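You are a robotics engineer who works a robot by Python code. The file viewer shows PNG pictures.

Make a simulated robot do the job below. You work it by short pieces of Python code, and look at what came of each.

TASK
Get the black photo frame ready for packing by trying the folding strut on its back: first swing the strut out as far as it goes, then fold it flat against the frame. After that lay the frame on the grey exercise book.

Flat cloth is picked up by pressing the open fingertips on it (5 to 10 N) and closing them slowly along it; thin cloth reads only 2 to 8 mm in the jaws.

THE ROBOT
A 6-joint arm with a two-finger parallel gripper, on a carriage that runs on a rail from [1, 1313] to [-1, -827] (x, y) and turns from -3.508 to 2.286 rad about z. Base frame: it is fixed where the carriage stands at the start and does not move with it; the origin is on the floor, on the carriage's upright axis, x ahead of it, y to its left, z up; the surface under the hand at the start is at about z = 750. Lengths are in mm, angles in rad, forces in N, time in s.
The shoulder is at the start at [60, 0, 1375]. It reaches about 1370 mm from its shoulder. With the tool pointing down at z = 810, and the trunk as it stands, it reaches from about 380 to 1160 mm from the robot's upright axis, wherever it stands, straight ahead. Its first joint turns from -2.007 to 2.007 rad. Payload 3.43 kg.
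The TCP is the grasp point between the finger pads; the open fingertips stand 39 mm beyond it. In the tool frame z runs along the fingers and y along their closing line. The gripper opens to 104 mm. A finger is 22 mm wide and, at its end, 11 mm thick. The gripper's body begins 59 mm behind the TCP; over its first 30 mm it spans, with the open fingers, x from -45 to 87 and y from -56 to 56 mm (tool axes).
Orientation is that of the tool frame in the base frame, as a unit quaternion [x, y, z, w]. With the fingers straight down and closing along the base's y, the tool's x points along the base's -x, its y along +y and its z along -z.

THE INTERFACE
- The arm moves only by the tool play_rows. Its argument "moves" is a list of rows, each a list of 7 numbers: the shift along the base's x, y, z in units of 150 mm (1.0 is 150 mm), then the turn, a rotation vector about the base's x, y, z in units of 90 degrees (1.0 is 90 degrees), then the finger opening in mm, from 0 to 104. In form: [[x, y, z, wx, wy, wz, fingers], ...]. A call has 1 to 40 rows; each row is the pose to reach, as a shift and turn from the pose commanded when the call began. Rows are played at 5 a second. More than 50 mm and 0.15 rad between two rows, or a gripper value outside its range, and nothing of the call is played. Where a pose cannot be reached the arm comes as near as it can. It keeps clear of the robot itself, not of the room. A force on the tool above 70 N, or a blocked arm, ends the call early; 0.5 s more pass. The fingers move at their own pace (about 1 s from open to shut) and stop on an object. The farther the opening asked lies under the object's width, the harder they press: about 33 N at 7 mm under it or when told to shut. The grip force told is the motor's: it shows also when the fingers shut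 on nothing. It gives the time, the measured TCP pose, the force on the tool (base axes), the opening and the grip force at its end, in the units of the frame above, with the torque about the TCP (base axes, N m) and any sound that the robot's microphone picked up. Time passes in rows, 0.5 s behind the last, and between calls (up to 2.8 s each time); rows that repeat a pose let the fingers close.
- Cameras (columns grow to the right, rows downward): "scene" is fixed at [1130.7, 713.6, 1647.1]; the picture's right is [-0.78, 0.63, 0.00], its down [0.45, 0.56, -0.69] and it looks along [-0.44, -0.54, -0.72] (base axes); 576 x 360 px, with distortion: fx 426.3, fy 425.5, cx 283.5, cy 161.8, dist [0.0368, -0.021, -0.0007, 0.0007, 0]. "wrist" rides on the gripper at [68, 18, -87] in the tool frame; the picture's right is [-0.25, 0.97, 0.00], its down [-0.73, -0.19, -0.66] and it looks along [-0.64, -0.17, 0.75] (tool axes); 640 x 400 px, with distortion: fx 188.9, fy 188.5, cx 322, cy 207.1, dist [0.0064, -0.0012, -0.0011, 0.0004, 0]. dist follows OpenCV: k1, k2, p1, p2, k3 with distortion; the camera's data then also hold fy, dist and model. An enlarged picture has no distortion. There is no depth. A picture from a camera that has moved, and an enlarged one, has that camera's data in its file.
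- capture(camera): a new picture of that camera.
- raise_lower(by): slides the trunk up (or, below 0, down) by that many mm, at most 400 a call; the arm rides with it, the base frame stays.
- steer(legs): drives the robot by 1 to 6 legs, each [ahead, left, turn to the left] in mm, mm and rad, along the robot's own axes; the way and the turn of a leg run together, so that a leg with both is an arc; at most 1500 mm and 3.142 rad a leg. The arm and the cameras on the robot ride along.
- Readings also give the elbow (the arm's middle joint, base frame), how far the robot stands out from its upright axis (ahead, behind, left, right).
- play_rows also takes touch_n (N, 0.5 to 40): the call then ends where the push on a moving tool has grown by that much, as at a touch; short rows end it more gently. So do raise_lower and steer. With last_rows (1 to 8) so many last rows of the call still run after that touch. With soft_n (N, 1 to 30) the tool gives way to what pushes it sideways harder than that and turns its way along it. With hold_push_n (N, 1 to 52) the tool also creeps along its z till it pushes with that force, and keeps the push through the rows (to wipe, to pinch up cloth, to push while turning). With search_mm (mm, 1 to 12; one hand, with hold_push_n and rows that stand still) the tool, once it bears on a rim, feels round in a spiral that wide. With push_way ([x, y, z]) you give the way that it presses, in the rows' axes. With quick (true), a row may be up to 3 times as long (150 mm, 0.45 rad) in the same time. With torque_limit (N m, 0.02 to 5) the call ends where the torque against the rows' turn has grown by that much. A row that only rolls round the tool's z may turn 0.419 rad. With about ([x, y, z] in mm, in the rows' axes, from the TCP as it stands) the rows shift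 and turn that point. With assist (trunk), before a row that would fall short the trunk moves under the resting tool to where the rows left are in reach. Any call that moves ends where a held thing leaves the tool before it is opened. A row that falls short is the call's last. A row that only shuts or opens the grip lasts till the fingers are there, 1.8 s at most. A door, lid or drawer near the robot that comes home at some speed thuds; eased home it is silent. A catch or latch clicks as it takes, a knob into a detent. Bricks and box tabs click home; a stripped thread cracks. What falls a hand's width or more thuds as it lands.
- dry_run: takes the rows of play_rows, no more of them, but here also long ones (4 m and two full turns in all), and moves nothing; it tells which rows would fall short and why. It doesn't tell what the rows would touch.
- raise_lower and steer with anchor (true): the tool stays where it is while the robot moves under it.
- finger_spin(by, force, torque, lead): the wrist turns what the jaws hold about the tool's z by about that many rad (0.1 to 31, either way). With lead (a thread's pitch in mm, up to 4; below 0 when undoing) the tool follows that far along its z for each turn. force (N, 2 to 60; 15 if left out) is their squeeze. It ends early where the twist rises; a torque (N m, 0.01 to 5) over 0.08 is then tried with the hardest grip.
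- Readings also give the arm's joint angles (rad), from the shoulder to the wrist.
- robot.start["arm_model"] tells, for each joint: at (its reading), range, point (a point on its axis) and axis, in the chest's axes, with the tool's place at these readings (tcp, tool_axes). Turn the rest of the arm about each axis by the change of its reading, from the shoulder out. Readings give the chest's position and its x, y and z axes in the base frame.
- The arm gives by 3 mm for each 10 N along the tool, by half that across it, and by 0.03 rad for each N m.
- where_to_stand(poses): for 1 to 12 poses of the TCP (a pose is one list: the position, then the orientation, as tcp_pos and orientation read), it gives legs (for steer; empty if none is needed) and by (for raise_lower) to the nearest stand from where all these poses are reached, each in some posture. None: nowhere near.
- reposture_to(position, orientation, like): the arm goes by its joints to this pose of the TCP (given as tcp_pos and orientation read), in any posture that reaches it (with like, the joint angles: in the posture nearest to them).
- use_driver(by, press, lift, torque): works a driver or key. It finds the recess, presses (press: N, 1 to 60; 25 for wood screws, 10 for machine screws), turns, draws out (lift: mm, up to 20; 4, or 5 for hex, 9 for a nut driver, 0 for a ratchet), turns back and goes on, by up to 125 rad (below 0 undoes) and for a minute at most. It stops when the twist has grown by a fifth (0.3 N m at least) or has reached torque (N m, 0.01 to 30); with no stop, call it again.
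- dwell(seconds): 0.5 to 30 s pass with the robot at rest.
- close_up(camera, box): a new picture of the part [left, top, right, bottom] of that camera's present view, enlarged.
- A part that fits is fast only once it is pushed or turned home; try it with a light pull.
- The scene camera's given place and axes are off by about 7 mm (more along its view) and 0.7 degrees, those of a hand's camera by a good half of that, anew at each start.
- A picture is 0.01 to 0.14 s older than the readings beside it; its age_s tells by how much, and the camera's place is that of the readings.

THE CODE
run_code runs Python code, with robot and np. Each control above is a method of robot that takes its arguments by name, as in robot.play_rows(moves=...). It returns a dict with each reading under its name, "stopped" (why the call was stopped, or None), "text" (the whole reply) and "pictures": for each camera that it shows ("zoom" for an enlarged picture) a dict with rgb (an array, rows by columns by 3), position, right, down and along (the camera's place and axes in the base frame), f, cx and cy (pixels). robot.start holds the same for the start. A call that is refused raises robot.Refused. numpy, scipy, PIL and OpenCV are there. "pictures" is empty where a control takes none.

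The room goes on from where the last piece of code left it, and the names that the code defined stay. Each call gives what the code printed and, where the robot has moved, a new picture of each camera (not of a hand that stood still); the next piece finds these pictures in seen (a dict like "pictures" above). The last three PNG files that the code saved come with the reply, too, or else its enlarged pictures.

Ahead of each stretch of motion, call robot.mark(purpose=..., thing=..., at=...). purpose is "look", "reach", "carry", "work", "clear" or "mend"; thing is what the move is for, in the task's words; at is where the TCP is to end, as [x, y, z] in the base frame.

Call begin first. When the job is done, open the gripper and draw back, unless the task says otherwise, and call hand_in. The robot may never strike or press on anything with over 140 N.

Request:
begin()

```text
The code runs in /workdir/runs/start0.
time: 0.0
tcp_pos: [781.8, 326.5, 947.6]
orientation: [-0.001, 1.0, 0.0, 0.0]
force: [-0.6, -0.5, 0.1]
moment: [0.01, 0.02, -0.03]
gripper_width: 104.0
finger_force: 0.1
joint angles: [-0.424, 1.168, 0.0, 1.768, 0.002, 0.204, 0.424]
elbow: [653.6, 267.4, 1605.0]
trunk travel left (down, up): [-990.0, 0.0]
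robot x, y, heading: [-1.1, 0.7, 0.0]
stands out: [849.0, 247.0, 1543.0, 1057.0]
chest position: [0.5, -0.1, 1374.8]
chest axes: [[1.0, 0.0, 0.0], [0.0, 1.0, 0.0], [0.0, 0.0, 1.0]]
at 0 s; pictures: scene, wrist
```

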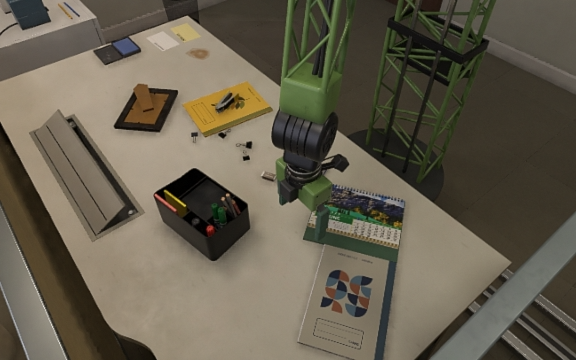

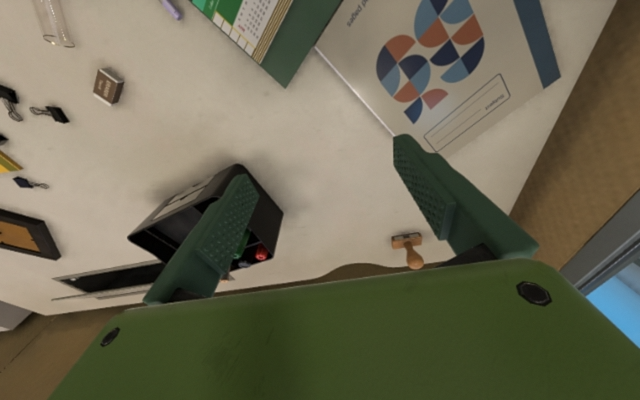

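```python
print(robot.start.keys())
print(robot.start['arm_model'])
for k,v in robot.start['pictures'].items():
    print(k,{a:b for a,b in v.items() if a!='rgb'})
z1=robot.close_up(camera='scene',box=[100,70,196,145])
print(z1['text'])
print({a:b for a,b in z1['pictures']['zoom'].items() if a!='rgb'}, z1['pictures']['zoom']['rgb'].shape)
z2=robot.close_up(camera='scene',box=[270,220,430,360])
z3=robot.close_up(camera='scene',box=[20,10,308,190])
```

```text
dict_keys(['stopped', 'text', 'time', 'tcp_pos', 'orientation', 'force', 'moment', 'gripper_width', 'finger_force', 'joint angles', 'elbow', 'trunk travel left (down, up)', 'robot x, y, heading', 'stands out', 'chest position', 'chest axes', 'pictures', 'arm_model'])
{'at': [-0.42464, 1.16832, 0.0, 1.76819, 0.00087, 0.2049, 0.42377], 'range': [[-1.95477, 1.95477], [-0.31416, 2.70526], [0.0, 0.0], [0.03491, 2.56563], [-2.86234, 2.86234], [-2.00713, 2.00713], [-3.00197, 3.00197]], 'point': [[60.0, 0.0, -100.0], [60.0, 0.0, 0.0], [233.5, 78.5, 81.1], [655.0, 269.1, 227.6], [723.7, 300.1, 92.9], [781.8, 326.4, -213.4], [781.8, 326.4, -283.4]], 'axis': [[0.0, 0.0, -1.0], [-0.412, 0.9112, 0.0], [0.0, 0.0, 0.0], [-0.412, 0.9112, 0.0], [0.1855, 0.0839, -0.9791], [-0.4112, 0.9115, 0.0002], [-0.0001, 0.0002, -1.0]], 'slides': [False, False, False, False, False, False, False], 'tcp': [781.7, 326.4, -427.9], 'tool_axes': [[-1.0, -0.0001, 0.0001], [-0.0001, 1.0, 0.0002], [-0.0001, 0.0002, -1.0]]}
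scene {'position': array([1130.7,  713.6, 1647.1]), 'right': array([-0.7769,  0.6296,  0.    ]), 'down': array([ 0.454 ,  0.5603, -0.6928]), 'along': array([-0.4362, -0.5382, -0.7212]), 'f': 426.3, 'cx': 283.5, 'cy': 161.8, 'fy': 425.5, 'dist': array([ 0.0368, -0.021 , -0.0007,  0.0007,  0.    ]), 'model': 'radial', 'age_s': 0.111}
wrist {'position': array([ 713.7,  344.4, 1034.1]), 'right': array([ 2.535e-01,  9.673e-01, -8.000e-04]), 'down': array([ 0.7298, -0.1907,  0.6565]), 'along': array([ 0.6349, -0.167 , -0.7542]), 'f': 188.9, 'cx': 322.0, 'cy': 207.1, 'fy': 188.5, 'dist': array([ 0.0064, -0.0012, -0.0011,  0.0004,  0.    ]), 'model': 'radial', 'age_s': 0.05}
4.78 times; it has an f, cx and cy of its own
{'position': array([1130.7,  713.6, 1647.1]), 'right': array([-0.7769,  0.6296,  0.    ]), 'down': array([ 0.454 ,  0.5603, -0.6928]), 'along': array([-0.4362, -0.5382, -0.7212]), 'f': 2038.2, 'cx': 932.9, 'cy': 438.3, 'age_s': 0.111} (358, 576, 3)
at 0 s; pictures: 002_zoom.png, 003_zoom.png, 004_zoom.png
```

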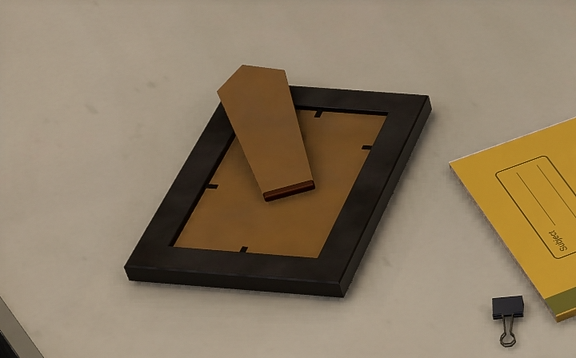

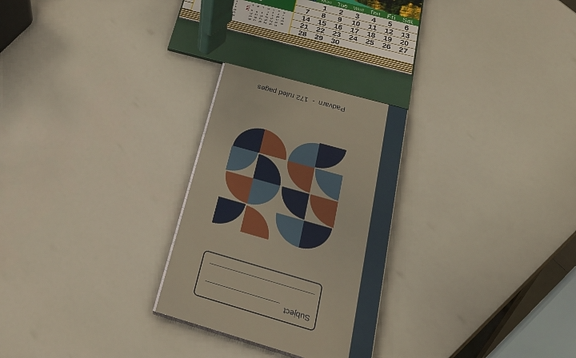

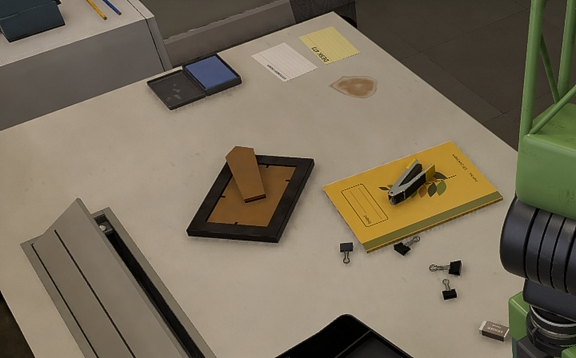

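```python
import cv2
from PIL import Image
from scipy.spatial.transform import Rotation as Rot
def ray(c,u,v):
    fx=c['f'];fy=c.get('fy',fx)
    if c.get('dist') is not None:
        K=np.array([[fx,0,c['cx']],[0,fy,c['cy']],[0,0,1]])
        x,y=cv2.undistortPoints(np.array([[[u,v]]],float),K,np.array(c['dist'],float))[0,0]
    else:
        x=(u-c['cx'])/fx;y=(v-c['cy'])/fy
    d=np.array(c['along'])+x*np.array(c['right'])+y*np.array(c['down'])
    return np.array(c['position'],float),d/np.linalg.norm(d)
def onz(c,u,v,z):
    o,d=ray(c,u,v);return o+d*(z-o[2])/d[2]
def proj(c,P):
    P=np.atleast_2d(P)-np.array(c['position'])
    x=P@np.array(c['right']);y=P@np.array(c['down']);z=P@np.array(c['along'])
    x=x/z;y=y/z
    if c.get('dist') is not None:
        k1,k2,p1,p2,k3=c['dist'];r2=x*x+y*y;q=1+k1*r2+k2*r2**2+k3*r2**3
        x,y=x*q+2*p1*x*y+p2*(r2+2*x*x),y*q+p1*(r2+2*y*y)+2*p2*x*y
    return np.c_[c['f']*x+c['cx'],c.get('fy',c['f'])*y+c['cy']]
def tri(obs):
    A=np.zeros((3,3));b=np.zeros(3)
    rs=[ray(*o) for o in obs]
    for o,d in rs:
        M=np.eye(3)-np.outer(d,d);A+=M;b+=M@o
    p=np.linalg.solve(A,b)
    return p,[float(np.linalg.norm(np.cross(p-o,d))) for o,d in rs]
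np.set_printoptions(precision=3,suppress=True)
Z1=z1['pictures']['zoom'];Z2=z2['pictures']['zoom'];S0=robot.start['pictures']['scene'];W0=robot.start['pictures']['wrist']
for n,p in dict(a=(125,265),b=(342,283),c=(429,95),d=(223,84)).items(): print(n,onz(Z1,*p,765))
for n,p in dict(a=(129,280),b=(344,297),c=(431,109)).items(): print(n,onz(Z1,*p,750))
for n,p in dict(h1=(264,198),h2=(314,186)).items(): print(n,onz(Z1,*p,765))
for n,p in dict(a=(222,63),b=(408,108),c=(153,313)).items(): print(n,onz(Z2,*p,758))
z4=robot.close_up(camera='scene',box=[110,75,186,135]); Z4=z4['pictures']['zoom']
z5=robot.close_up(camera='wrist',box=[0,180,110,290]); Z5=z5['pictures']['zoom']
z6=robot.close_up(camera='wrist',box=[290,0,590,190]); Z6=z6['pictures']['zoom']
```

```text
a [ 908.468 -399.058  765.   ]
b [ 806.637 -293.882  765.   ]
c [ 662.885 -436.581  765.   ]
d [ 771.667 -541.611  765.   ]
a [ 908.858 -402.13   750.   ]
b [ 806.596 -297.819  750.   ]
c [ 662.115 -440.427  750.   ]
h1 [ 806.89  -404.861  765.   ]
h2 [ 774.645 -395.18   765.   ]
a [692.09  329.221 758.   ]
b [592.342 472.196 758.   ]
c [894.223 466.494 758.   ]
at 0 s; pictures: 005_zoom.png, 006_zoom.png, 007_zoom.png
```

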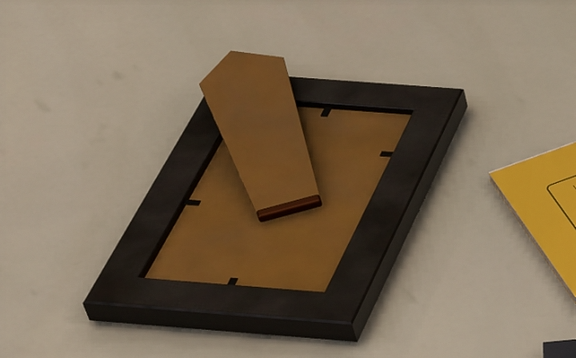

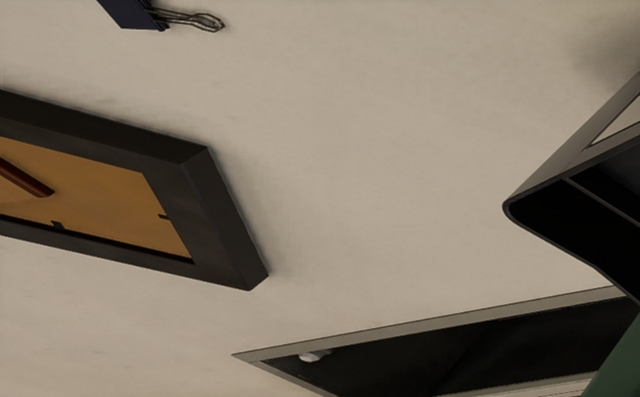

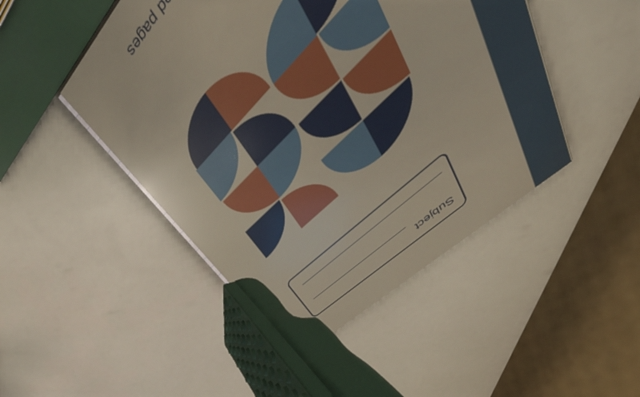

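```python
R0=Rot.from_quat([0,1,0,0])
def Ryaw(deg): return Rot.from_euler('z',deg,degrees=True)*R0
cmd={'p':np.array(robot.start['tcp_pos'],float),'R':Rot.from_quat(robot.start['orientation']),'g':104.}
def wristcam(p,R):
    M=R.as_matrix();M0=Rot.from_quat(robot.start['orientation']).as_matrix()
    c=dict(W0);c.pop('rgb')
    for k in('right','down','along'): c[k]=M@M0.T@W0[k]
    c['position']=np.array(p)+M@M0.T@(W0['position']-np.array(robot.start['tcp_pos']))
    return c
def rows_from(poses):
    out=[]
    for p,R,g in poses:
        w=(R*cmd['R'].inv()).as_rotvec()/(np.pi/2)
        out.append([*((np.array(p)-cmd['p'])/150),*w,float(np.clip(g,0,104))])
    return [[float(x) for x in r] for r in out]
def show(r):
    print({k:r.get(k) for k in('stopped','time','tcp_pos','orientation','force','moment','gripper_width','finger_force')})
    for l in r['text'].splitlines():
        if not any(l.startswith(k) for k in('time','tcp_pos','orientation','force:','moment','gripper_width','finger_force','joint angles','elbow','trunk','robot x','stands','chest')): print('  >',l)
def play(poses,**kw):
    global last
    r=robot.play_rows(moves=rows_from(poses),**kw);last=r
    if r['stopped'] or kw.get('hold_push_n') or kw.get('soft_n'):
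        cmd['p']=np.array(r['tcp_pos'],float);cmd['R']=Rot.from_quat(r['orientation'])
    else:
        cmd['p']=np.array(poses[-1][0],float);cmd['R']=poses[-1][1]
    cmd['g']=poses[-1][2]
    show(r);return r
def ease(n,a=0.3):
    t=np.linspace(0,1,2001);v=np.minimum(1,np.minimum(t,1-t)/a);v=0.5-0.5*np.cos(np.pi*v)
    s=np.cumsum(v);s=(s-s[0])/(s[-1]-s[0]);return np.interp(np.arange(1,n+1)/n,t,s)
def path(p,R=None,g=None,via=(),vmax=46,wmax=0.135,nmin=3,a=0.3,start=None,rs=(0,1),gs=(0,1)):
    p0,Ra,g0=start if start else (cmd['p'],cmd['R'],cmd['g'])
    R=Ra if R is None else R; g=g0 if g is None else g
    from scipy.interpolate import BSpline
    C=np.array([p0,*via,p],float);k=min(2,len(C)-1)
    kn=np.r_[[0]*k,np.linspace(0,1,len(C)-k+1),[1]*k]
    P=BSpline(kn,C,k)(np.linspace(0,1,1001));L=np.r_[0,np.cumsum(np.linalg.norm(np.diff(P,axis=0),axis=1))]+np.linspace(0,1e-6,1001)
    w=(R*Ra.inv()).as_rotvec()
    def sub(s,r):
        x=np.clip((s-r[0])/(r[1]-r[0]),0,1);return x if r==(0,1) else x*x*(3-2*x)
    for n in range(nmin,200):
        s=ease(n,a);sr=sub(s,rs)
        if np.diff(np.r_[0,s]).max()*L[-1]<=vmax and np.diff(np.r_[0,sr]).max()*np.linalg.norm(w)<=wmax: break
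    sg=sub(s,gs)
    return [(np.array([np.interp(x*L[-1],L,P[:,i]) for i in range(3)]),Rot.from_rotvec(w*y)*Ra,g0+(g-g0)*z) for x,y,z in zip(s,sr,sg)]
print('a',tri([(Z4,83,303),(Z5,250,290)]),'b',tri([(Z4,355,322),(Z5,184,165)]))
print('a bot',tri([(Z4,89,320),(Z5,269,275)]),'b bot',tri([(Z4,358,341),(Z5,207,147)]))
print('book a',tri([(Z2,222,63),(Z6,62,95)]))
print('holder',onz(S0,213,262,750),onz(S0,250,228,750),onz(S0,196,167,830),onz(S0,247,203,830))
pts=np.array([[908,-399,767],[806,-294,767],[663,-436,767],[771,-541,767],[790,-400,767],[762,-496,805]])
for p,y in(((790,-400,930),45),((790,-420,930),55),((770,-470,900),73),((765,-485,865),73)):
    print(p,y,proj(wristcam(p,Ryaw(y)),pts).round().tolist())
```

```text
a (array([ 923.244, -353.597,  790.586]), [9.358981761235041, 9.358981761235135]) b (array([ 826.075, -249.374,  793.54 ]), [10.867238348987113, 10.867238348987236])
a bot (array([ 923.452, -353.403,  779.233]), [9.465167482991594, 9.465167482991596]) b bot (array([ 825.935, -252.1  ,  779.582]), [10.259860142022573, 10.259860142022355])
book a (array([712.299, 341.09 , 793.465]), [4.397192524052566, 4.397192524052625])
holder [926.434 195.593 750.   ] [801.057 171.895 750.   ] [826.836 -25.962 830.   ] [793.038 156.071 830.   ]
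(790, -400, 930) 45 [[285.0, 186.0], [379.0, 166.0], [364.0, -56.0], [202.0, 17.0], [322.0, 118.0], [239.0, 38.0]]
(790, -420, 930) 55 [[285.0, 187.0], [377.0, 182.0], [403.0, -16.0], [234.0, 9.0], [334.0, 129.0], [275.0, 42.0]]
(770, -470, 900) 73 [[272.0, 213.0], [358.0, 228.0], [429.0, 98.0], [280.0, 57.0], [337.0, 179.0], [314.0, 109.0]]
(765, -485, 865) 73 [[271.0, 236.0], [363.0, 251.0], [443.0, 125.0], [280.0, 84.0], [340.0, 204.0], [318.0, 142.0]]
at 0 s; pictures: none, as the robot has not moved
```

```python
print('pencil',tri([(S0,226,195),(W0,229,279)]),'red',tri([(S0,211,229),(W0,261,255)]))
ps=path((770,-470,905),Ryaw(73),104,via=[(765,60,975),(765,-330,965)])
print(len(ps));print(robot.dry_run(moves=rows_from(ps))['text'])
robot.mark(purpose='reach',thing='folding strut of the black photo frame',at=[770,-470,905])
r=play(ps)
```

```text
pencil (array([865.84 , 197.44 , 941.441]), [9.316253282703677, 9.316253282703686]) red (array([915.055, 198.588, 875.087]), [2.1356526067322728, 2.1356526067322106])
26
would fall short: row 20, 21, 22, 23, 24, 25, 26 (row 20: the arm would meet the robot's body; short by 21.0 mm and 0.035 rad; no clear posture reaches the last pose from here; it does with the tool turned by [-0.506, 0.157, 0.0] rad about the base axes; with assist the robot looks for a place from which the rows are in reach)
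{'stopped': None, 'time': 4.5, 'tcp_pos': [766.8, -358.4, 939.8], 'orientation': [-0.52, 0.854, 0.0, 0.001], 'force': [0.1, 0.4, 0.0], 'moment': [0.01, 0.0, 0.01], 'gripper_width': 104.0, 'finger_force': 0.0}
  > out of reach, approached as far as the arm can: row 20 (row 20: the arm would meet the robot's body; short by 21.0 mm and 0.035 rad)
  > joints allow a turn about the tool's z of: [4.538, -1.396]
at 4 s; pictures: scene, wrist
```

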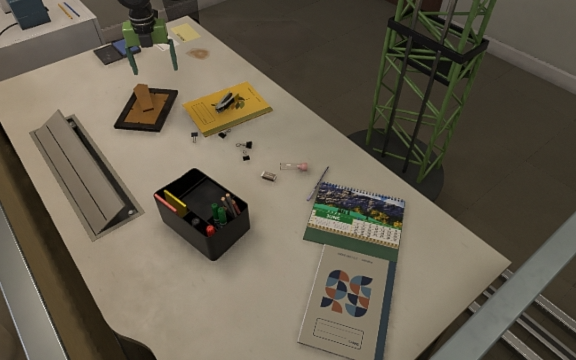

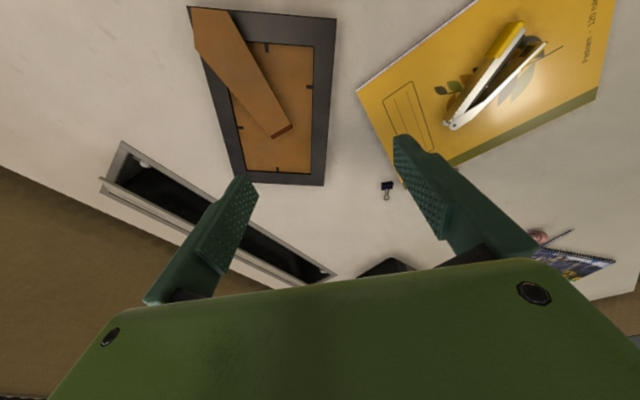

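```python
print(last['text'])
W1=seen['wrist'];S1=seen['scene']
za=robot.close_up(camera='wrist',box=[170,0,350,112]);ZA=za['pictures']['zoom']
zb=robot.close_up(camera='wrist',box=[195,95,355,195]);ZB=zb['pictures']['zoom']
zc=robot.close_up(camera='scene',box=[105,25,201,85]);ZC=zc['pictures']['zoom']
print({a:b for a,b in ZA.items() if a!='rgb'})
```

```text
time: 4.5
tcp_pos: [766.8, -358.4, 939.8]
orientation: [-0.52, 0.854, 0.0, 0.001]
force: [0.1, 0.4, 0.0]
moment: [0.01, 0.0, 0.01]
gripper_width: 104.0
finger_force: 0.0
joint angles: [0.471, 1.178, 0.0, 1.763, 0.012, 0.201, -1.576]
elbow: [643.5, -297.1, 1599.0]
out of reach, approached as far as the arm can: row 20 (row 20: the arm would meet the robot's body; short by 21.0 mm and 0.035 rad)
joints allow a turn about the tool's z of: [4.538, -1.396]
trunk travel left (down, up): [-990.0, 0.0]
robot x, y, heading: [-1.1, 0.8, 0.0]
stands out: [835.0, 247.0, 1543.0, 1057.0]
chest position: [0.6, 0.2, 1374.8]
chest axes: [[1.0, 0.0004, -0.0001], [-0.0004, 1.0, -0.0001], [0.0001, 0.0001, 1.0]]
{'position': array([ 718.8, -412.9, 1027.1]), 'right': array([-0.742,  0.67 ,  0.   ]), 'down': array([0.504, 0.558, 0.659]), 'along': array([ 0.442,  0.489, -0.752]), 'f': 674.6, 'cx': 540.1, 'cy': 734.3, 'age_s': 0.026}
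at 4 s; pictures: 011_zoom.png, 012_zoom.png, 013_zoom.png
```

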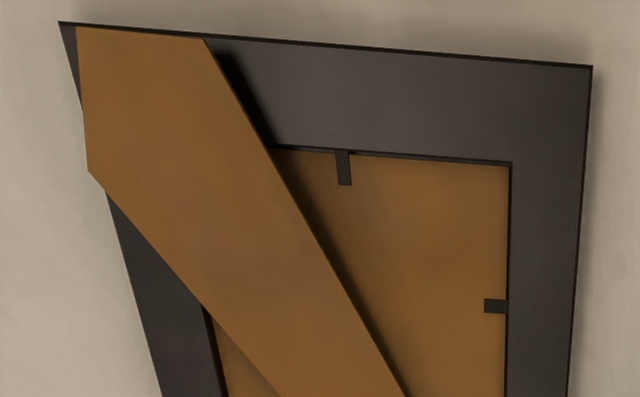

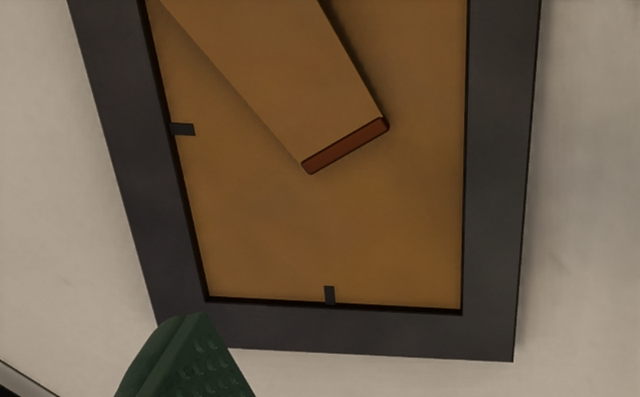

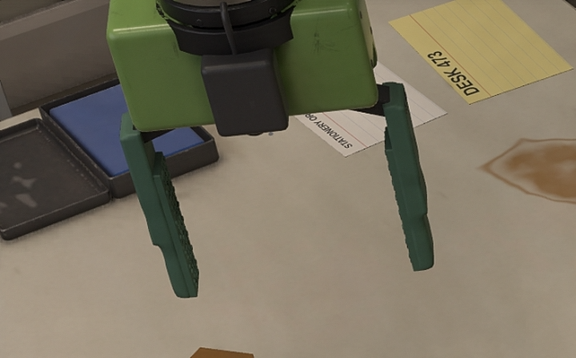

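```python
P1=np.array(last['tcp_pos']);R1=Rot.from_quat(last['orientation'])
tips=np.array([P1+R1.apply([0,s*57,39]) for s in(-1,1)])
print(tips,proj(ZC,tips))
tips_in=np.array([P1+R1.apply([0,s*52,39]) for s in(-1,1)])
print(proj(W1,tips_in))
obs=dict(
 b=[(Z4,354,322),(ZB,513,361)],
 c=[(Z4,464,89),(ZA,593,66)],
 ia=[(Z4,139,277),(ZB,205,296)],
 ib=[(Z4,326,291),(ZB,463,310)],
 ic=[(Z4,413,110),(ZA,512,162)],
 h1=[(Z4,258,214),(ZB,304,168)],
 h2=[(Z4,321,198),(ZB,386,123)],
 sl=[(Z4,199,86),(ZA,88,171)],
 tip=[(Z4,231,51),(ZA,76,27)],
 sr=[(Z4,284,57),(ZA,204,40)])
for k,o in obs.items(): print(k,*tri(o), onz(*o[1],767))
print('d',onz(ZA,58,21,767))
zd=robot.close_up(camera='wrist',box=[170,160,290,280]);ZD=zd['pictures']['zoom']
ze=robot.close_up(camera='wrist',box=[370,120,490,250]);ZE=ze['pictures']['zoom']
```

```text
[[ 817.506 -384.525  900.859]
 [ 716.227 -332.194  900.741]] [[161.824 330.784]
 [394.87  303.932]]
[[260.325 183.924]
 [394.135 152.741]]
b [ 821.385 -281.199  782.883] [9.877505264425544, 9.877505264425642] [ 838.186 -276.258  767.   ]
c [ 687.082 -410.709  786.799] [12.554710812873877, 12.554710812873916] [ 697.361 -414.945  767.   ]
ia [ 887.587 -379.862  785.496] [6.084859463960469, 6.084859463960421] [ 907.384 -380.396  767.   ]
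ib [ 820.495 -311.291  783.36 ] [9.012144777553633, 9.012144777553603] [ 836.587 -307.975  767.   ]
ic [ 716.93  -410.995  788.496] [10.861422035288486, 10.86142203528828] [ 727.734 -415.292  767.   ]
h1 [ 820.152 -384.406  788.856] [8.178007928376061, 8.178007928376273] [ 838.009 -385.852  767.   ]
h2 [ 789.512 -375.846  788.352] [9.437816998551444, 9.437816998551284] [ 805.464 -376.894  767.   ]
sl [ 800.394 -480.303  808.341] [6.0713964306590995, 6.071396430659259] [ 822.31  -497.909  767.   ]
tip [ 775.559 -490.497  814.429] [6.5705359111494595, 6.570535911149516] [ 795.214 -513.241  767.   ]
sr [ 755.822 -471.413  811.412] [8.08847016258126, 8.088470162581466] [ 772.048 -489.065  767.   ]
d [ 797.655 -516.935  767.   ]
at 4 s; pictures: 014_zoom.png, 015_zoom.png
```

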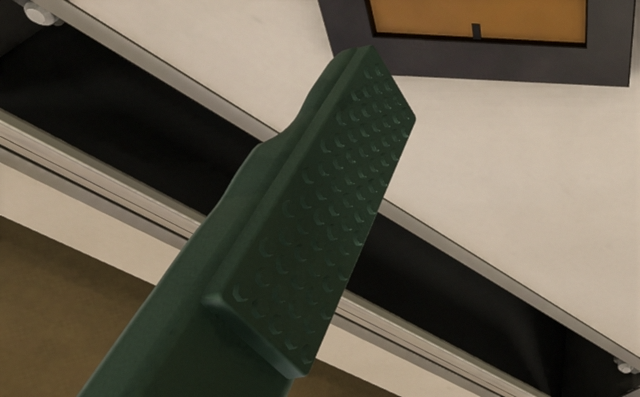

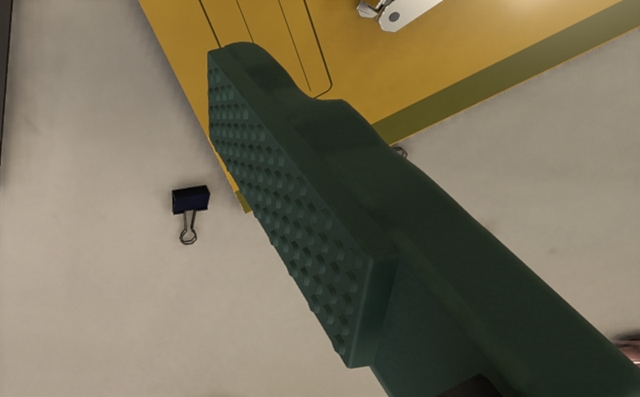

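```python
from scipy.optimize import least_squares
P0=np.array(robot.start['tcp_pos']);Rs=Rot.from_quat(robot.start['orientation'])
def tag(c,kind,R=None):
    c['kind']=kind;c['R']=R;return c
for c in(S0,S1,Z1,Z2,Z4,ZC,z3['pictures']['zoom']): tag(c,'s')
Z3=z3['pictures']['zoom']
for c in(W0,Z5,Z6): tag(c,'w',Rs)
for c in(W1,ZA,ZB,ZD,ZE): tag(c,'w',R1)
cal=np.zeros(12)
def fix(c,x=None):
    x=cal if x is None else x
    d={k:v for k,v in c.items() if k!='rgb'}
    if c['kind']=='s': dp=x[:3];Q=Rot.from_rotvec(x[3:6])
    else: dp=c['R'].apply(x[6:9]);Q=Rot.from_rotvec(c['R'].apply(x[9:12]))
    d['position']=c['position']+dp
    for k in('right','down','along'): d[k]=Q.apply(c[k])
    return d
obs['b'].append((Z5,184,165));obs['ia'].append((Z5,195,264));obs['ib'].append((Z5,142,172))
obs['a']=[(Z4,83,303),(Z5,250,290)]
obs['abot']=[(Z4,89,320),(Z5,269,275)];obs['bbot']=[(Z4,358,341),(Z5,207,147)]
obs['bookA']=[(Z2,223,63),(Z6,62,95)]
obs['bookM']=[(Z2,281,187),(Z6,268,93)][:0]
obs.pop('bookM')
obs['ybook']=[(Z4,489,173),(W1,356,90.5)]
obs['box']=[(S0,144,212),(Z5,231,354),(W1,336,275)]
known=[(P1+R1.apply([11,-52,39]),ZD,373,47),(P1+R1.apply([-11,-52,39]),ZD,416,120),(P1+R1.apply([11,52,39]),ZE,208,52),(P1+R1.apply([-11,52,39]),ZE,210,145),
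 (P1+R1.apply([-11,-52,39]),ZC,198,296),(P1+R1.apply([-11,52,39]),ZC,414,270)]
def ba(obs,known,zpri={}):
    names=list(obs)
    X0=np.array([tri([(fix(c),u,v) for c,u,v in obs[n]])[0] for n in names])
    def sig(c): return max(1.0,c['f']*0.002) if c['kind']=='w' else max(0.7,c['f']*0.0006)
    def res(x):
        r=[x[:3]/5,x[3:6]/0.01,x[6:9]/2.5,x[9:12]/0.006];X=x[12:].reshape(-1,3);cache={}
        def F(c):
            if id(c) not in cache: cache[id(c)]=fix(c,x)
            return cache[id(c)]
        for n,p in zip(names,X):
            for c,u,v in obs[n]: r.append((proj(F(c),p)[0]-(u,v))/sig(c))
            if n in zpri: r.append([(p[2]-zpri[n][0])/zpri[n][1]])
        for p,c,u,v in known: r.append((proj(F(c),p)[0]-(u,v))/(sig(c)*(3 if c['kind']=='w' else 1.3)))
        return np.concatenate(r)
    s=least_squares(res,np.r_[cal,X0.ravel()],loss='soft_l1',x_scale=np.r_[[5]*3,[.01]*3,[3]*3,[.006]*3,np.ones(X0.size)*3])
    return s.x[:12],dict(zip(names,s.x[12:].reshape(-1,3))),s
cal,X,s=ba(obs,known)
print(cal,s.cost)
for n,p in X.items(): print(n,p,[ (proj(fix(c),p)[0]-(u,v)).round(1).tolist() for c,u,v in obs[n]])
for p,c,u,v in known: print(proj(fix(c),p)[0]-(u,v))
```

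```text
[ 0.728  1.043 -0.691  0.008 -0.019  0.006 -5.215  2.066  5.173 -0.004
  0.016  0.007] 133.44679526595252
b [ 835.46  -275.916  761.807] [[-2.2, 1.9], [0.1, 0.4], [-1.0, -1.3]]
c [ 694.837 -412.362  761.218] [[-0.4, 0.1], [0.2, -0.0]]
ia [ 904.021 -379.536  761.365] [[1.4, -0.5], [-0.6, 0.2], [0.5, 0.1]]
ib [ 834.128 -307.145  761.389] [[0.0, 0.6], [-0.4, 0.3], [-0.4, -0.4]]
ic [ 725.453 -412.988  761.493] [[1.5, -0.2], [-0.5, 0.1]]
h1 [ 834.398 -384.439  763.159] [[-0.3, -0.0], [0.2, -0.1]]
h2 [ 802.316 -375.288  763.06 ] [[-0.8, -0.0], [0.4, -0.2]]
sl [ 814.371 -491.734  774.687] [[-0.1, -0.0], [0.0, -0.0]]
tip [ 787.657 -504.875  778.312] [[-0.0, -0.0], [0.0, -0.0]]
sr [ 766.349 -482.465  776.966] [[0.3, 0.0], [-0.1, 0.0]]
a [ 935.34 -381.08  760.12] [[0.1, -0.6], [0.3, -0.0]]
abot [ 935.67  -381.832  747.713] [[0.1, -0.4], [0.3, -0.0]]
bbot [ 834.866 -276.44   748.912] [[-0.0, 0.2], [-0.1, 0.0]]
bookA [716.094 339.989 756.76 ] [[0.2, 0.0], [-0.1, 0.1]]
ybook [ 716.366 -348.856  752.23 ] [[0.0, -0.0], [-0.0, 0.0]]
box [ 892.863 -184.055  858.439] [[3.7, -81.9], [0.4, 0.6], [-0.1, -0.8]]
[ 1.539 -0.039]
[4.461 3.263]
[-0.322 -0.475]
[ 0.274 -2.196]
[0.409 0.159]
[-2.656  0.267]
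at 4 s; pictures: none, as the robot has not moved
```

```python
obs['box']=[(Z5,231,354),(W1,336,275)]
cal=np.zeros(12)
cal,X,s=ba(obs,known)
print(cal,s.cost)
for n,p in X.items(): print(n,p,[ (proj(fix(c),p)[0]-(u,v)).round(1).tolist() for c,u,v in obs[n]])
for p,c,u,v in known: print(proj(fix(c),p)[0]-(u,v), proj(c,p)[0]-(u,v))
cal_b,X_b,s=ba(obs,known[4:])
print(cal_b,s.cost)
for n,p in X_b.items(): print(n,p)
hax=X['h2']-X['h1'];hax[2]=0;hax/=np.linalg.norm(hax);print(hax,np.degrees(np.arctan2(-hax[0],hax[1])))
sd=X['tip']-(X['h1']+X['h2'])/2;print(sd,np.degrees(np.arctan2(-sd[1],-sd[0])))
for tilt in(0,5,10,15,20,25,30,40,50):
    R=Rot.from_rotvec(hax*np.radians(tilt))*Ryaw(75)
    print(tilt,robot.dry_run(moves=rows_from([((790,-487,815),R,80)]))['text'])
print(robot.where_to_stand(poses=[[790,-487,810,*Ryaw(75).as_quat().tolist()]])['text'])
```

```text
[ 3.046  1.846 -0.535  0.007 -0.019  0.004 -4.539  1.928  5.061 -0.005
  0.012  0.007] 12.665852485038043
b [ 835.771 -275.356  762.147] [[-1.9, 1.7], [0.1, 0.4], [-0.9, -1.2]]
c [ 694.94  -411.992  761.291] [[-0.6, 0.2], [0.2, -0.1]]
ia [ 904.249 -379.185  761.716] [[1.5, -0.5], [-0.7, 0.3], [0.5, -0.0]]
ib [ 834.437 -306.663  761.649] [[0.2, 0.5], [-0.4, 0.3], [-0.3, -0.3]]
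ic [ 725.561 -412.626  761.622] [[1.4, -0.2], [-0.4, 0.1]]
h1 [ 834.579 -384.089  763.376] [[-0.3, -0.0], [0.2, -0.1]]
h2 [ 802.489 -374.924  763.235] [[-0.8, 0.0], [0.4, -0.1]]
sl [ 814.326 -491.303  774.985] [[0.0, 0.0], [-0.0, 0.0]]
tip [ 787.603 -504.377  778.657] [[0.1, 0.0], [-0.0, 0.0]]
sr [ 766.357 -482.041  777.257] [[0.2, 0.0], [-0.1, 0.0]]
a [ 935.612 -380.683  760.64 ] [[0.1, -0.7], [0.4, -0.0]]
abot [ 935.968 -381.365  748.267] [[0.1, -0.5], [0.3, -0.0]]
bbot [ 835.233 -276.09   749.115] [[-0.0, 0.1], [-0.0, 0.0]]
bookA [716.504 339.987 754.318] [[0.2, 0.0], [-0.1, 0.1]]
ybook [ 716.515 -348.415  752.309] [[0.1, -0.0], [-0.1, 0.0]]
box [ 892.408 -183.159  859.141] [[0.1, 0.5], [0.5, -1.0]]
[2.552 0.008] [24.6   -6.492]
[5.381 2.923] [23.509 -6.345]
[-0.548 -0.297] [2.794 2.05 ]
[-0.039 -2.477] [ 1.942 -4.563]
[0.546 0.076] [-26.611  46.396]
[-2.743 -0.072] [-28.752  47.608]
[ 1.093  4.48  -0.791  0.005 -0.022  0.005 -1.198 -0.154  4.031 -0.008
  0.004  0.003] 9.306024362606204
b [ 836.671 -275.772  762.564]
c [ 695.382 -413.845  760.517]
ia [ 905.514 -380.152  762.003]
ib [ 835.423 -307.309  761.831]
ic [ 726.193 -414.372  761.014]
h1 [ 835.622 -385.31   763.386]
h2 [ 803.43  -376.186  763.075]
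sl [ 815.307 -492.97   774.997]
tip [ 788.561 -506.162  778.598]
sr [ 767.275 -483.959  776.986]
a [ 936.822 -381.262  761.25 ]
abot [ 937.252 -381.864  748.912]
bbot [ 836.18  -276.75   749.302]
bookA [715.362 338.587 749.561]
ybook [ 717.109 -349.752  751.77 ]
box [ 892.285 -184.279  860.   ]
[-0.962  0.275  0.   ] 74.05977639094748
[ -30.931 -124.871   15.351] 76.0874965729684
0 would fall short: row 1 (row 1: the arm would meet the robot's body; short by 91.0 mm and 0.035 rad; no clear posture reaches the last pose from here; it does with the tool turned by [-0.244, -0.087, 0.0] rad about the base axes; with assist the robot looks for a place from which the rows are in reach)
5 every row is in reach
10 every row is in reach
15 every row is in reach
20 every row is in reach
25 every row is in reach
30 every row is in reach
40 every row is in reach
50 every row is in reach
legs: [[-0.1, -150.0, 0.0]]
by: 0.0
at 4 s; pictures: scene, wrist
```

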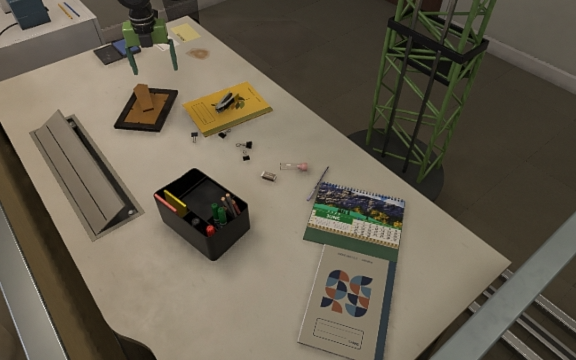

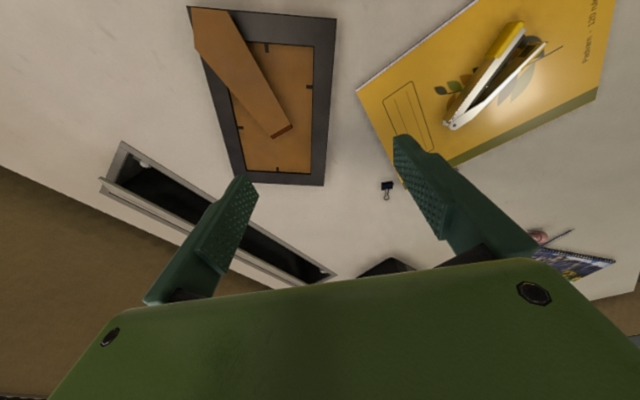

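```python
obs['box']=[(Z5,231,354),(W1,122,141),(S0,59,109)]
cal,X,s=ba(obs,known);print(cal,s.cost,X['box'],X['tip'],X['h1'],X['h2'])
def axes(yaw):
    a=np.radians(yaw);return np.array([-np.sin(a),np.cos(a),0]),np.array([-np.cos(a),-np.sin(a),0])
yaw=75.3;hax,sdir=axes(yaw);H=(X['h1']+X['h2'])/2
def Rt(t): return Rot.from_rotvec(hax*np.radians(t))*Ryaw(yaw)
def safe_play(ps,**kw):
    t=robot.dry_run(moves=rows_from(ps))['text']
    if 'every row is in reach' not in t: print('NOT PLAYED',t);return None
    return play(ps,**kw)
cmd['p']=np.array(last['tcp_pos'],float);cmd['R']=Rot.from_quat(last['orientation'])
G=H+sdir*108;G[2]=775
Rg=Rt(9);pg=G-Rg.apply([0,0,32]);pp=pg-Rg.apply([0,0,45]);print(pg,pp)
ps=path(pp,Rg,80,via=[pp-Rg.apply([0,0,60])],vmax=35,wmax=0.06)
print(len(ps))
robot.mark(purpose='reach',thing='folding strut of the black photo frame',at=pg.tolist())
r=safe_play(ps)
```

```text
[ 4.13   0.39  -0.42   0.009 -0.018  0.004 -3.698  1.763  4.823 -0.006
  0.007  0.007] 39.51523129108385 [1005.143 -525.137  749.89 ] [ 787.626 -504.098  778.484] [ 834.722 -383.676  763.52 ] [ 802.617 -374.508  763.409]
[ 792.534 -478.715  806.606] [ 794.32  -471.906  851.052]
7
NOT PLAYED would fall short: row 1, 2, 3, 4, 5, 6, 7 (row 1: the arm would meet the robot's body; short by 5.0 mm and 0.017 rad; no clear posture reaches the last pose from here; it does with the tool turned by [-0.506, 0.14, 0.0] rad about the base axes; with assist the robot looks for a place from which the rows are in reach)
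at 4 s; pictures: scene, wrist
```

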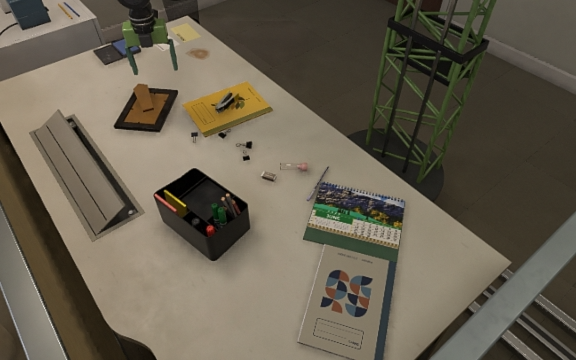

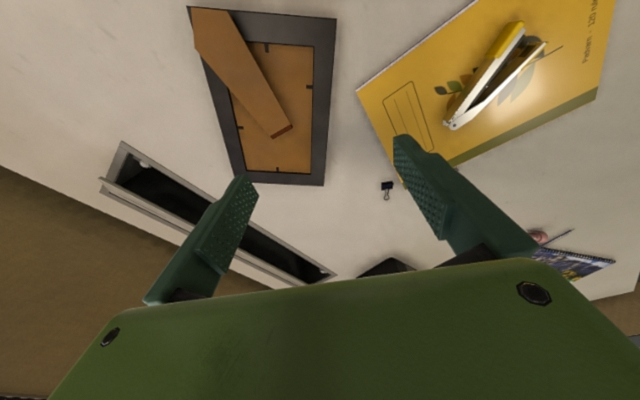

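```python
AM=robot.start['arm_model'];CH=np.array(last['chest position'])
def fk(q,ch=None):
    p=np.array(AM['tcp'],float);R=Rot.from_matrix(np.array(AM['tool_axes']).T)
    for i in range(6,-1,-1):
        ax=np.array(AM['axis'][i]);
        if not ax.any(): continue
        Q=Rot.from_rotvec(ax*(q[i]-AM['at'][i]));o=np.array(AM['point'][i]);p=o+Q.apply(p-o);R=Q*R
    return p+(CH if ch is None else ch),R
def ik(p,R,q0,ch=None):
    idx=[0,1,3,4,5,6]
    def f(x):
        q=np.zeros(7);q[idx]=x;a,B=fk(q,ch);return np.r_[(a-p)/300,(B*R.inv()).as_rotvec()]
    s=least_squares(f,np.array(q0)[idx]);q=np.zeros(7);q[idx]=s.x;return q
q=np.array(last['joint angles'])
for p,R,g in ps: q=ik(p,R,q);print(q)
for t in(9,15,25,40,55):
    Q=Rot.from_rotvec(hax*np.radians(t-9));q=ik(H+Q.apply(pg-H),Rt(t),q);print(t,q)
for tl in(9,12,15):
    Rg=Rt(tl);pg=G-Rg.apply([0,0,32]);pp=pg-Rg.apply([0,0,45])
    base=path(pp,Rg,80,via=[pp-Rg.apply([0,0,60])],vmax=28,wmax=0.06);n=len(base)
    se=ease(n);ps=[]
    for i,(p,R,g) in enumerate(base):
        f=np.sin(min(1,(i+1)/(n-1))*np.pi/2)
        ps.append((p,Rot.from_rotvec(hax*np.radians(tl*f))*Ryaw(62.6+(yaw-62.6)*se[i]),g))
    print(tl,n,robot.dry_run(moves=rows_from(ps+[(pg,Rg,80)]))['text'])
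    q=np.array(last['joint angles'])
    for p,R,g in ps: q=ik(p,R,q);print('  ',q)
```

```text
[ 0.473  1.181  0.     1.755 -0.019  0.203 -1.557]
[ 0.488  1.199  0.     1.711 -0.128  0.229 -1.5  ]
[ 0.506  1.225  0.     1.653 -0.239  0.258 -1.456]
[ 0.521  1.258  0.     1.595 -0.335  0.283 -1.426]
[ 0.532  1.297  0.     1.541 -0.43   0.297 -1.392]
[ 0.535  1.331  0.     1.508 -0.518  0.298 -1.346]
[ 0.535  1.338  0.     1.503 -0.54   0.297 -1.332]
9 [ 0.543  1.401  0.     1.449 -0.556  0.288 -1.323]
15 [ 0.512  1.389  0.     1.476 -0.895  0.327 -0.967]
25 [ 0.46   1.378  0.     1.509 -1.232  0.454 -0.597]
40 [ 0.38   1.387  0.     1.527 -1.422  0.701 -0.354]
55 [ 0.304  1.423  0.     1.509 -1.472  0.965 -0.256]
9 8 would fall short: row 2, 3, 4, 5, 6, 7, 8, 9 (row 2: the arm would meet the robot's body; short by 3.0 mm and 0.0 rad; no clear posture reaches the last pose from here; it does with the tool turned by [-0.506, 0.14, 0.0] rad about the base axes; with assist the robot looks for a place from which the rows are in reach)
   [ 0.464  1.18   0.     1.761 -0.176  0.196 -1.389]
   [ 0.472  1.193  0.     1.73  -0.318  0.214 -1.286]
   [ 0.487  1.214  0.     1.682 -0.409  0.242 -1.254]
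   [ 0.503  1.24   0.     1.631 -0.467  0.267 -1.255]
   [ 0.517  1.271  0.     1.58  -0.502  0.287 -1.278]
   [ 0.529  1.307  0.     1.533 -0.524  0.298 -1.31 ]
   [ 0.534  1.333  0.     1.507 -0.538  0.298 -1.328]
   [ 0.535  1.338  0.     1.503 -0.54   0.297 -1.332]
12 8 would fall short: row 3, 4, 5, 6, 7, 8, 9 (row 3: the arm would meet the robot's body; short by 15.0 mm and 0.035 rad; no clear posture reaches the last pose from here; it does with the tool turned by [-0.244, 0.07, 0.0] rad about the base axes; with assist the robot looks for a place from which the rows are in reach)
   [ 0.461  1.18   0.     1.762 -0.237  0.195 -1.325]
   [ 0.465  1.193  0.     1.732 -0.427  0.216 -1.172]
   [ 0.476  1.216  0.     1.684 -0.546  0.247 -1.109]
   [ 0.489  1.243  0.     1.635 -0.623  0.275 -1.09 ]
   [ 0.501  1.274  0.     1.586 -0.671  0.297 -1.099]
   [ 0.512  1.31   0.     1.54  -0.701  0.309 -1.122]
   [ 0.517  1.335  0.     1.515 -0.719  0.31  -1.137]
   [ 0.518  1.34   0.     1.511 -0.72   0.309 -1.141]
15 9 would fall short: row 5, 6, 7, 8, 9, 10 (row 5: the arm would meet the robot's body; short by 25.0 mm and 0.052 rad; no clear posture reaches the last pose from here; it does with the tool turned by [-0.244, 0.07, 0.0] rad about the base axes; with assist the robot looks for a place from which the rows are in reach)
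   [ 0.458  1.179  0.     1.764 -0.263  0.194 -1.297]
   [ 0.457  1.19   0.     1.742 -0.483  0.213 -1.101]
   [ 0.463  1.21   0.     1.702 -0.627  0.244 -1.004]
   [ 0.471  1.233  0.     1.659 -0.722  0.275 -0.957]
   [ 0.48   1.26   0.     1.616 -0.787  0.302 -0.942]
   [ 0.489  1.289  0.     1.574 -0.83   0.321 -0.948]
   [ 0.497  1.32   0.     1.539 -0.861  0.331 -0.961]
   [ 0.5    1.339  0.     1.521 -0.878  0.332 -0.969]
   [ 0.501  1.343  0.     1.518 -0.879  0.332 -0.972]
at 4 s; pictures: scene, wrist
```

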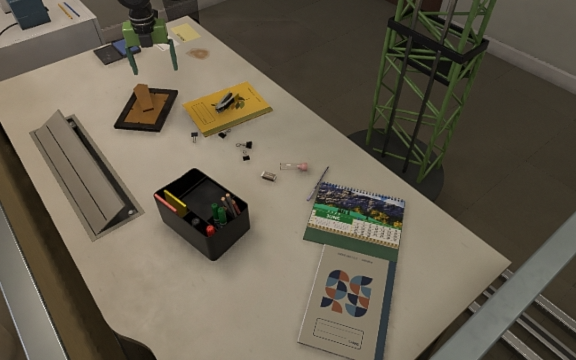

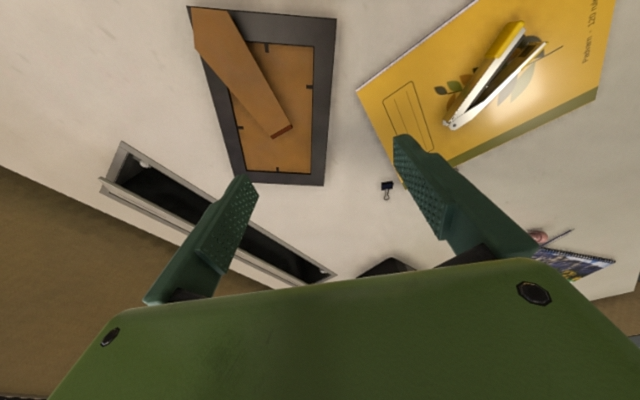

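```python
def pose(p,R): return [*map(float,p),*R.as_quat().tolist()]
Rg=Rt(9);pg=G-Rg.apply([0,0,32]);pp=pg-Rg.apply([0,0,45])
L=[pose(pp,Rg),pose(pg,Rg),pose((790,-487,830),Rt(0)),pose((790,-487,800),Rt(0))]
for t in(25,45,65):
    Q=Rot.from_rotvec(hax*np.radians(t-9));L.append(pose(H+Q.apply(pg-H),Rt(t)))
L2=[pose((773,-351,797),Ryaw(44)),pose((773,-351,930),Ryaw(44)),pose((858,-440,797),Ryaw(44))]
L3=[pose((735,530,805),Ryaw(34)),pose((735,530,900),Ryaw(34))]
for l in(L,L+L2,L3,L+L2+L3): print(robot.where_to_stand(poses=l)['text'])
```

```text
legs: [[-0.1, -150.0, 0.0]]
by: 0.0
legs: [[-0.1, -150.0, 0.0]]
by: 0.0
legs: [[0.0, 0.0, 0.262]]
by: 0.0
legs: [[0.0, 0.0, -0.524]]
by: -100.0
at 4 s; pictures: scene, wrist
```

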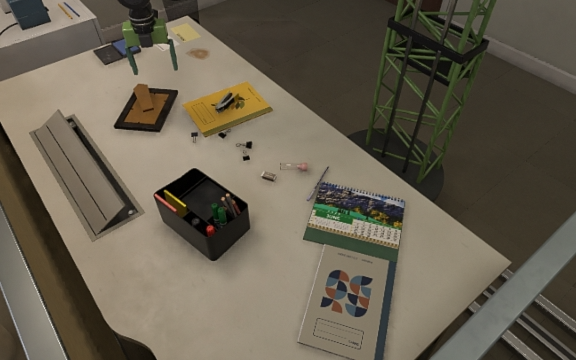

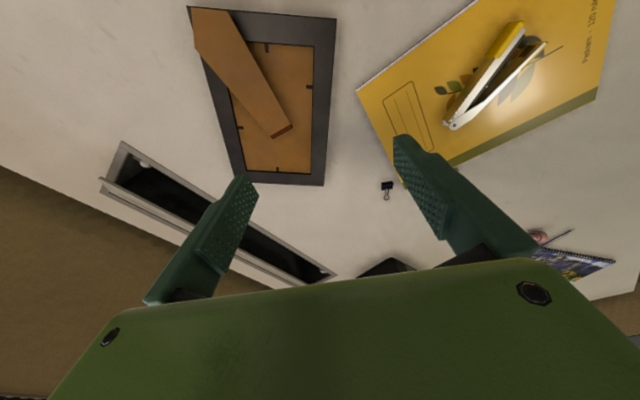

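```python
robot.mark(purpose='reach',thing='folding strut of the black photo frame',at=pg.tolist())
last=robot.steer(legs=[[0,-150,0]]);print(last['text'])
def sync():
    cmd['p']=np.array(last['tcp_pos'],float);cmd['R']=Rot.from_quat(last['orientation'])
sync()
def wz(box):
    c=robot.close_up(camera='wrist',box=[int(b) for b in box])['pictures']['zoom'];return tag(c,'w',Rot.from_quat(last['orientation']))
def sz(box):
    c=robot.close_up(camera='scene',box=[int(b) for b in box])['pictures']['zoom'];return tag(c,'s')
def wcap(): return tag(robot.capture(camera='wrist')['pictures']['wrist'],'w',Rot.from_quat(last['orientation']))
W2=wcap()
uv=proj(fix(W2),np.array([X[k] for k in('a','b','c','tip')]));print(uv)
ZF=wz([uv[:,0].min()-15,uv[:,1].min()-10,uv[:,0].max()+15,uv[:,1].max()+10])
for k in X:
    if k not in('bookA',): print(k,proj(fix(ZF),X[k])[0].round(1))
```

```text
time: 6.2
tcp_pos: [766.8, -508.5, 941.3]
orientation: [-0.518, 0.855, -0.001, 0.001]
force: [-0.1, -0.3, -0.1]
moment: [0.02, 0.0, 0.02]
gripper_width: 104.0
finger_force: 0.0
joint angles: [0.471, 1.178, 0.0, 1.763, 0.009, 0.199, -1.569]
elbow: [643.1, -446.6, 1597.9]
trunk travel left (down, up): [-990.0, 0.0]
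robot x, y, heading: [-0.4, -147.3, -0.006]
stands out: [834.0, 247.0, 1692.0, 908.0]
chest position: [1.9, -149.0, 1374.2]
chest axes: [[1.0, -0.0004, 0.0], [0.0004, 1.0, 0.0], [0.0, 0.0, 1.0]]
[[301.732 226.889]
 [372.959 230.439]
 [406.591 132.05 ]
 [309.348 132.725]]
b [385.6 364.3]
c [497.7  34. ]
ia [184.4 328.4]
ib [357.9 335.6]
ic [430.1  82.7]
h1 [273.5 260.5]
h2 [334.3 237. ]
sl [148.9 101. ]
tip [171.9  35.7]
sr [252.8  39.9]
a [146.3 352.4]
abot [146.8 337.5]
bbot [381.5 347.7]
ybook [510.8 158. ]
box [-133.5  261.8]
at 6 s; pictures: scene, wrist, 040_zoom.png
```

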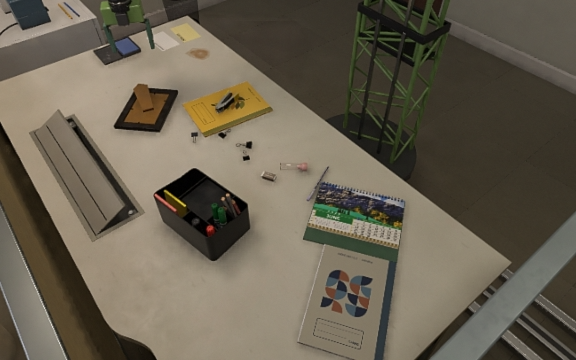

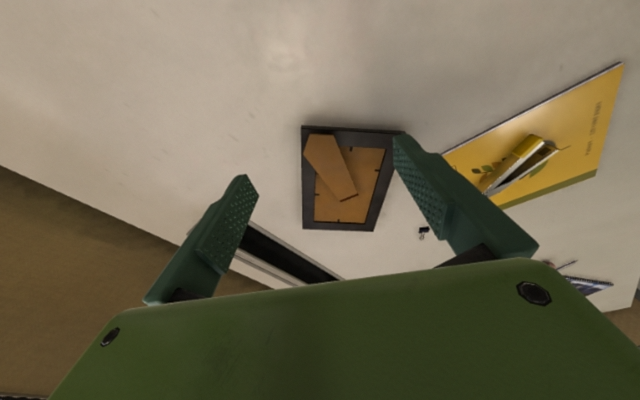

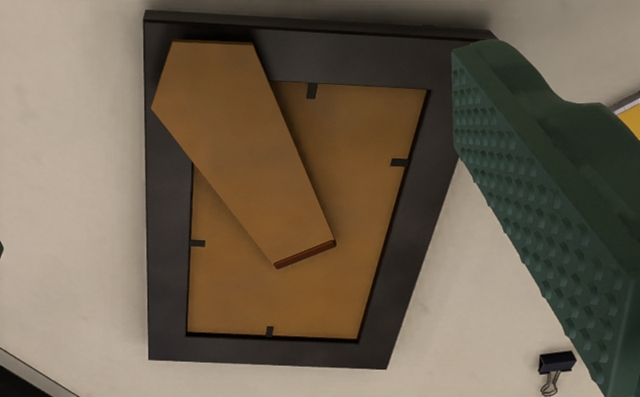

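```python
for k,uv in dict(b=(387,369),ia=(186,337),ib=(359,343),ic=(432,89),h1=(275.5,265.5),h2=(335,242),sl=(151,107),tip=(172,42),sr=(253,44),a=(149,359)).items(): obs[k].append((ZF,*uv))
# inner top corners: use the top edge consistently
obs['ia']=[(Z4,139,277),(ZB,204,302),(ZF,186,337)];obs['ib']=[(Z4,326,291),(ZB,463,315),(ZF,359,343)]
obs['iabot']=[(ZB,208,296),(ZF,188,332)];obs['ibbot']=[(ZB,460,309),(ZF,356,338)]
obs['d']=[(ZA,58,21),(ZF,143,22)]
obs.pop('box')
cal,X,s=ba(obs,known);print(cal,s.cost)
for n,p in X.items(): print(n,p,[ (proj(fix(c),p)[0]-(u,v)).round(1).tolist() for c,u,v in obs[n]])
H=(X['h1']+X['h2'])/2;sd=X['tip']-H;print(H,sd,np.degrees(np.arctan2(-sd[1],-sd[0])));M=(X['sl']+X['sr'])/2;print(M,np.degrees(np.arctan2(*(H-M)[[1,0]])))
```

```text
[ 1.866  2.943 -4.325  0.005 -0.018  0.006 -6.288  2.368  6.004  0.
  0.021  0.005] 20.66635262046914
b [ 835.382 -276.927  761.917] [[-2.1, 1.6], [-0.1, 0.9], [-1.1, -4.1], [-0.1, -0.1]]
c [ 695.643 -412.895  762.374] [[-1.3, 0.4], [0.4, -0.1]]
ia [ 904.988 -378.436  763.504] [[0.4, -0.4], [0.5, 0.6], [-1.0, -0.5]]
ib [ 834.731 -307.022  762.849] [[-0.6, 0.2], [-0.1, -0.2], [0.5, 0.1]]
ic [ 726.178 -413.386  763.135] [[0.6, -0.7], [-0.5, 0.8], [0.3, -1.0]]
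h1 [ 834.291 -384.774  764.16 ] [[0.2, -0.5], [0.4, 0.4], [-0.6, -0.3]]
h2 [ 802.577 -375.885  763.793] [[-1.0, 0.0], [0.1, 0.2], [0.5, -0.4]]
sl [ 814.271 -491.062  777.111] [[0.7, -1.2], [0.2, 0.5], [-0.6, -0.6]]
tip [ 788.057 -504.307  780.468] [[0.1, -0.5], [-0.4, 0.7], [0.6, -1.2]]
sr [ 766.888 -482.4    778.256] [[0.1, 0.4], [-0.4, 0.1], [0.4, -0.0]]
a [ 935.474 -378.757  762.382] [[1.4, -0.1], [0.1, -0.4], [-1.3, 0.6]]
abot [ 936.191 -380.391  749.835] [[0.0, -0.3], [0.2, -0.0]]
bbot [ 835.478 -275.249  751.084] [[0.0, -0.1], [0.0, -0.0]]
bookA [715.86  338.992 754.822] [[0.3, 0.0], [-0.2, 0.2]]
ybook [ 716.657 -349.709  752.833] [[-0.3, 0.1], [0.2, -0.1]]
iabot [ 902.224 -379.032  762.333] [[0.1, -0.2], [-0.2, 0.2]]
ibbot [ 835.552 -308.155  758.935] [[-0.1, 0.1], [0.1, -0.1]]
d [ 794.821 -514.126  765.589] [[-0.9, 0.9], [1.7, -1.5]]
[ 818.434 -380.33   763.976] [ -30.376 -123.977   16.491] 76.23278244501935
[ 790.58  -486.731  777.683] 75.33011091900514
at 6 s; pictures: none, as the robot has not moved
```

```python
CH=np.array(last['chest position'])
G=H+sdir*108;G[2]=776
Rg=Rt(7);pg=G-Rg.apply([0,0,32]);pp=pg-Rg.apply([0,0,35]);print(pg,pp)
ps=path(pp,Rg,76,via=[pp-Rg.apply([0,0,45])],vmax=30,wmax=0.07)
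print(len(ps))
robot.mark(purpose='reach',thing='folding strut of the black photo frame',at=pg.tolist())
r=safe_play(ps)
W3=wcap()
ZG=wz([235,95,455,260])
for k in X:
    if k not in('bookA',): print(k,proj(fix(ZG),X[k])[0].round(1))
ZH=sz([100,55,196,135])
```

```text
[ 792.018 -481.022  807.761] [ 793.1   -476.897  842.501]
6
{'stopped': None, 'time': 7.8, 'tcp_pos': [792.9, -478.2, 842.2], 'orientation': [-0.609, 0.791, -0.039, -0.047], 'force': [0.2, -0.4, 0.4], 'moment': [0.03, 0.0, 0.02], 'gripper_width': 77.0, 'finger_force': 0.0}
  > joints allow a turn about the tool's z of: [4.014, -1.92]
b [367.3 464. ]
c [576.2 170.1]
ia [175.5 399.9]
ib [348.1 436.9]
ic [493.2 205.5]
h1 [284.5 349. ]
h2 [351.6 338.2]
sl [189.8 153.6]
tip [233.   80.7]
sr [325.5 108.6]
a [132.  414.5]
abot [135.4 395.8]
bbot [365.6 449.8]
ybook [541.1 296. ]
iabot [179.4 396. ]
ibbot [345.2 430.3]
d [204.5  54.5]
at 8 s; pictures: scene, wrist, 045_zoom.png, 046_zoom.png
```

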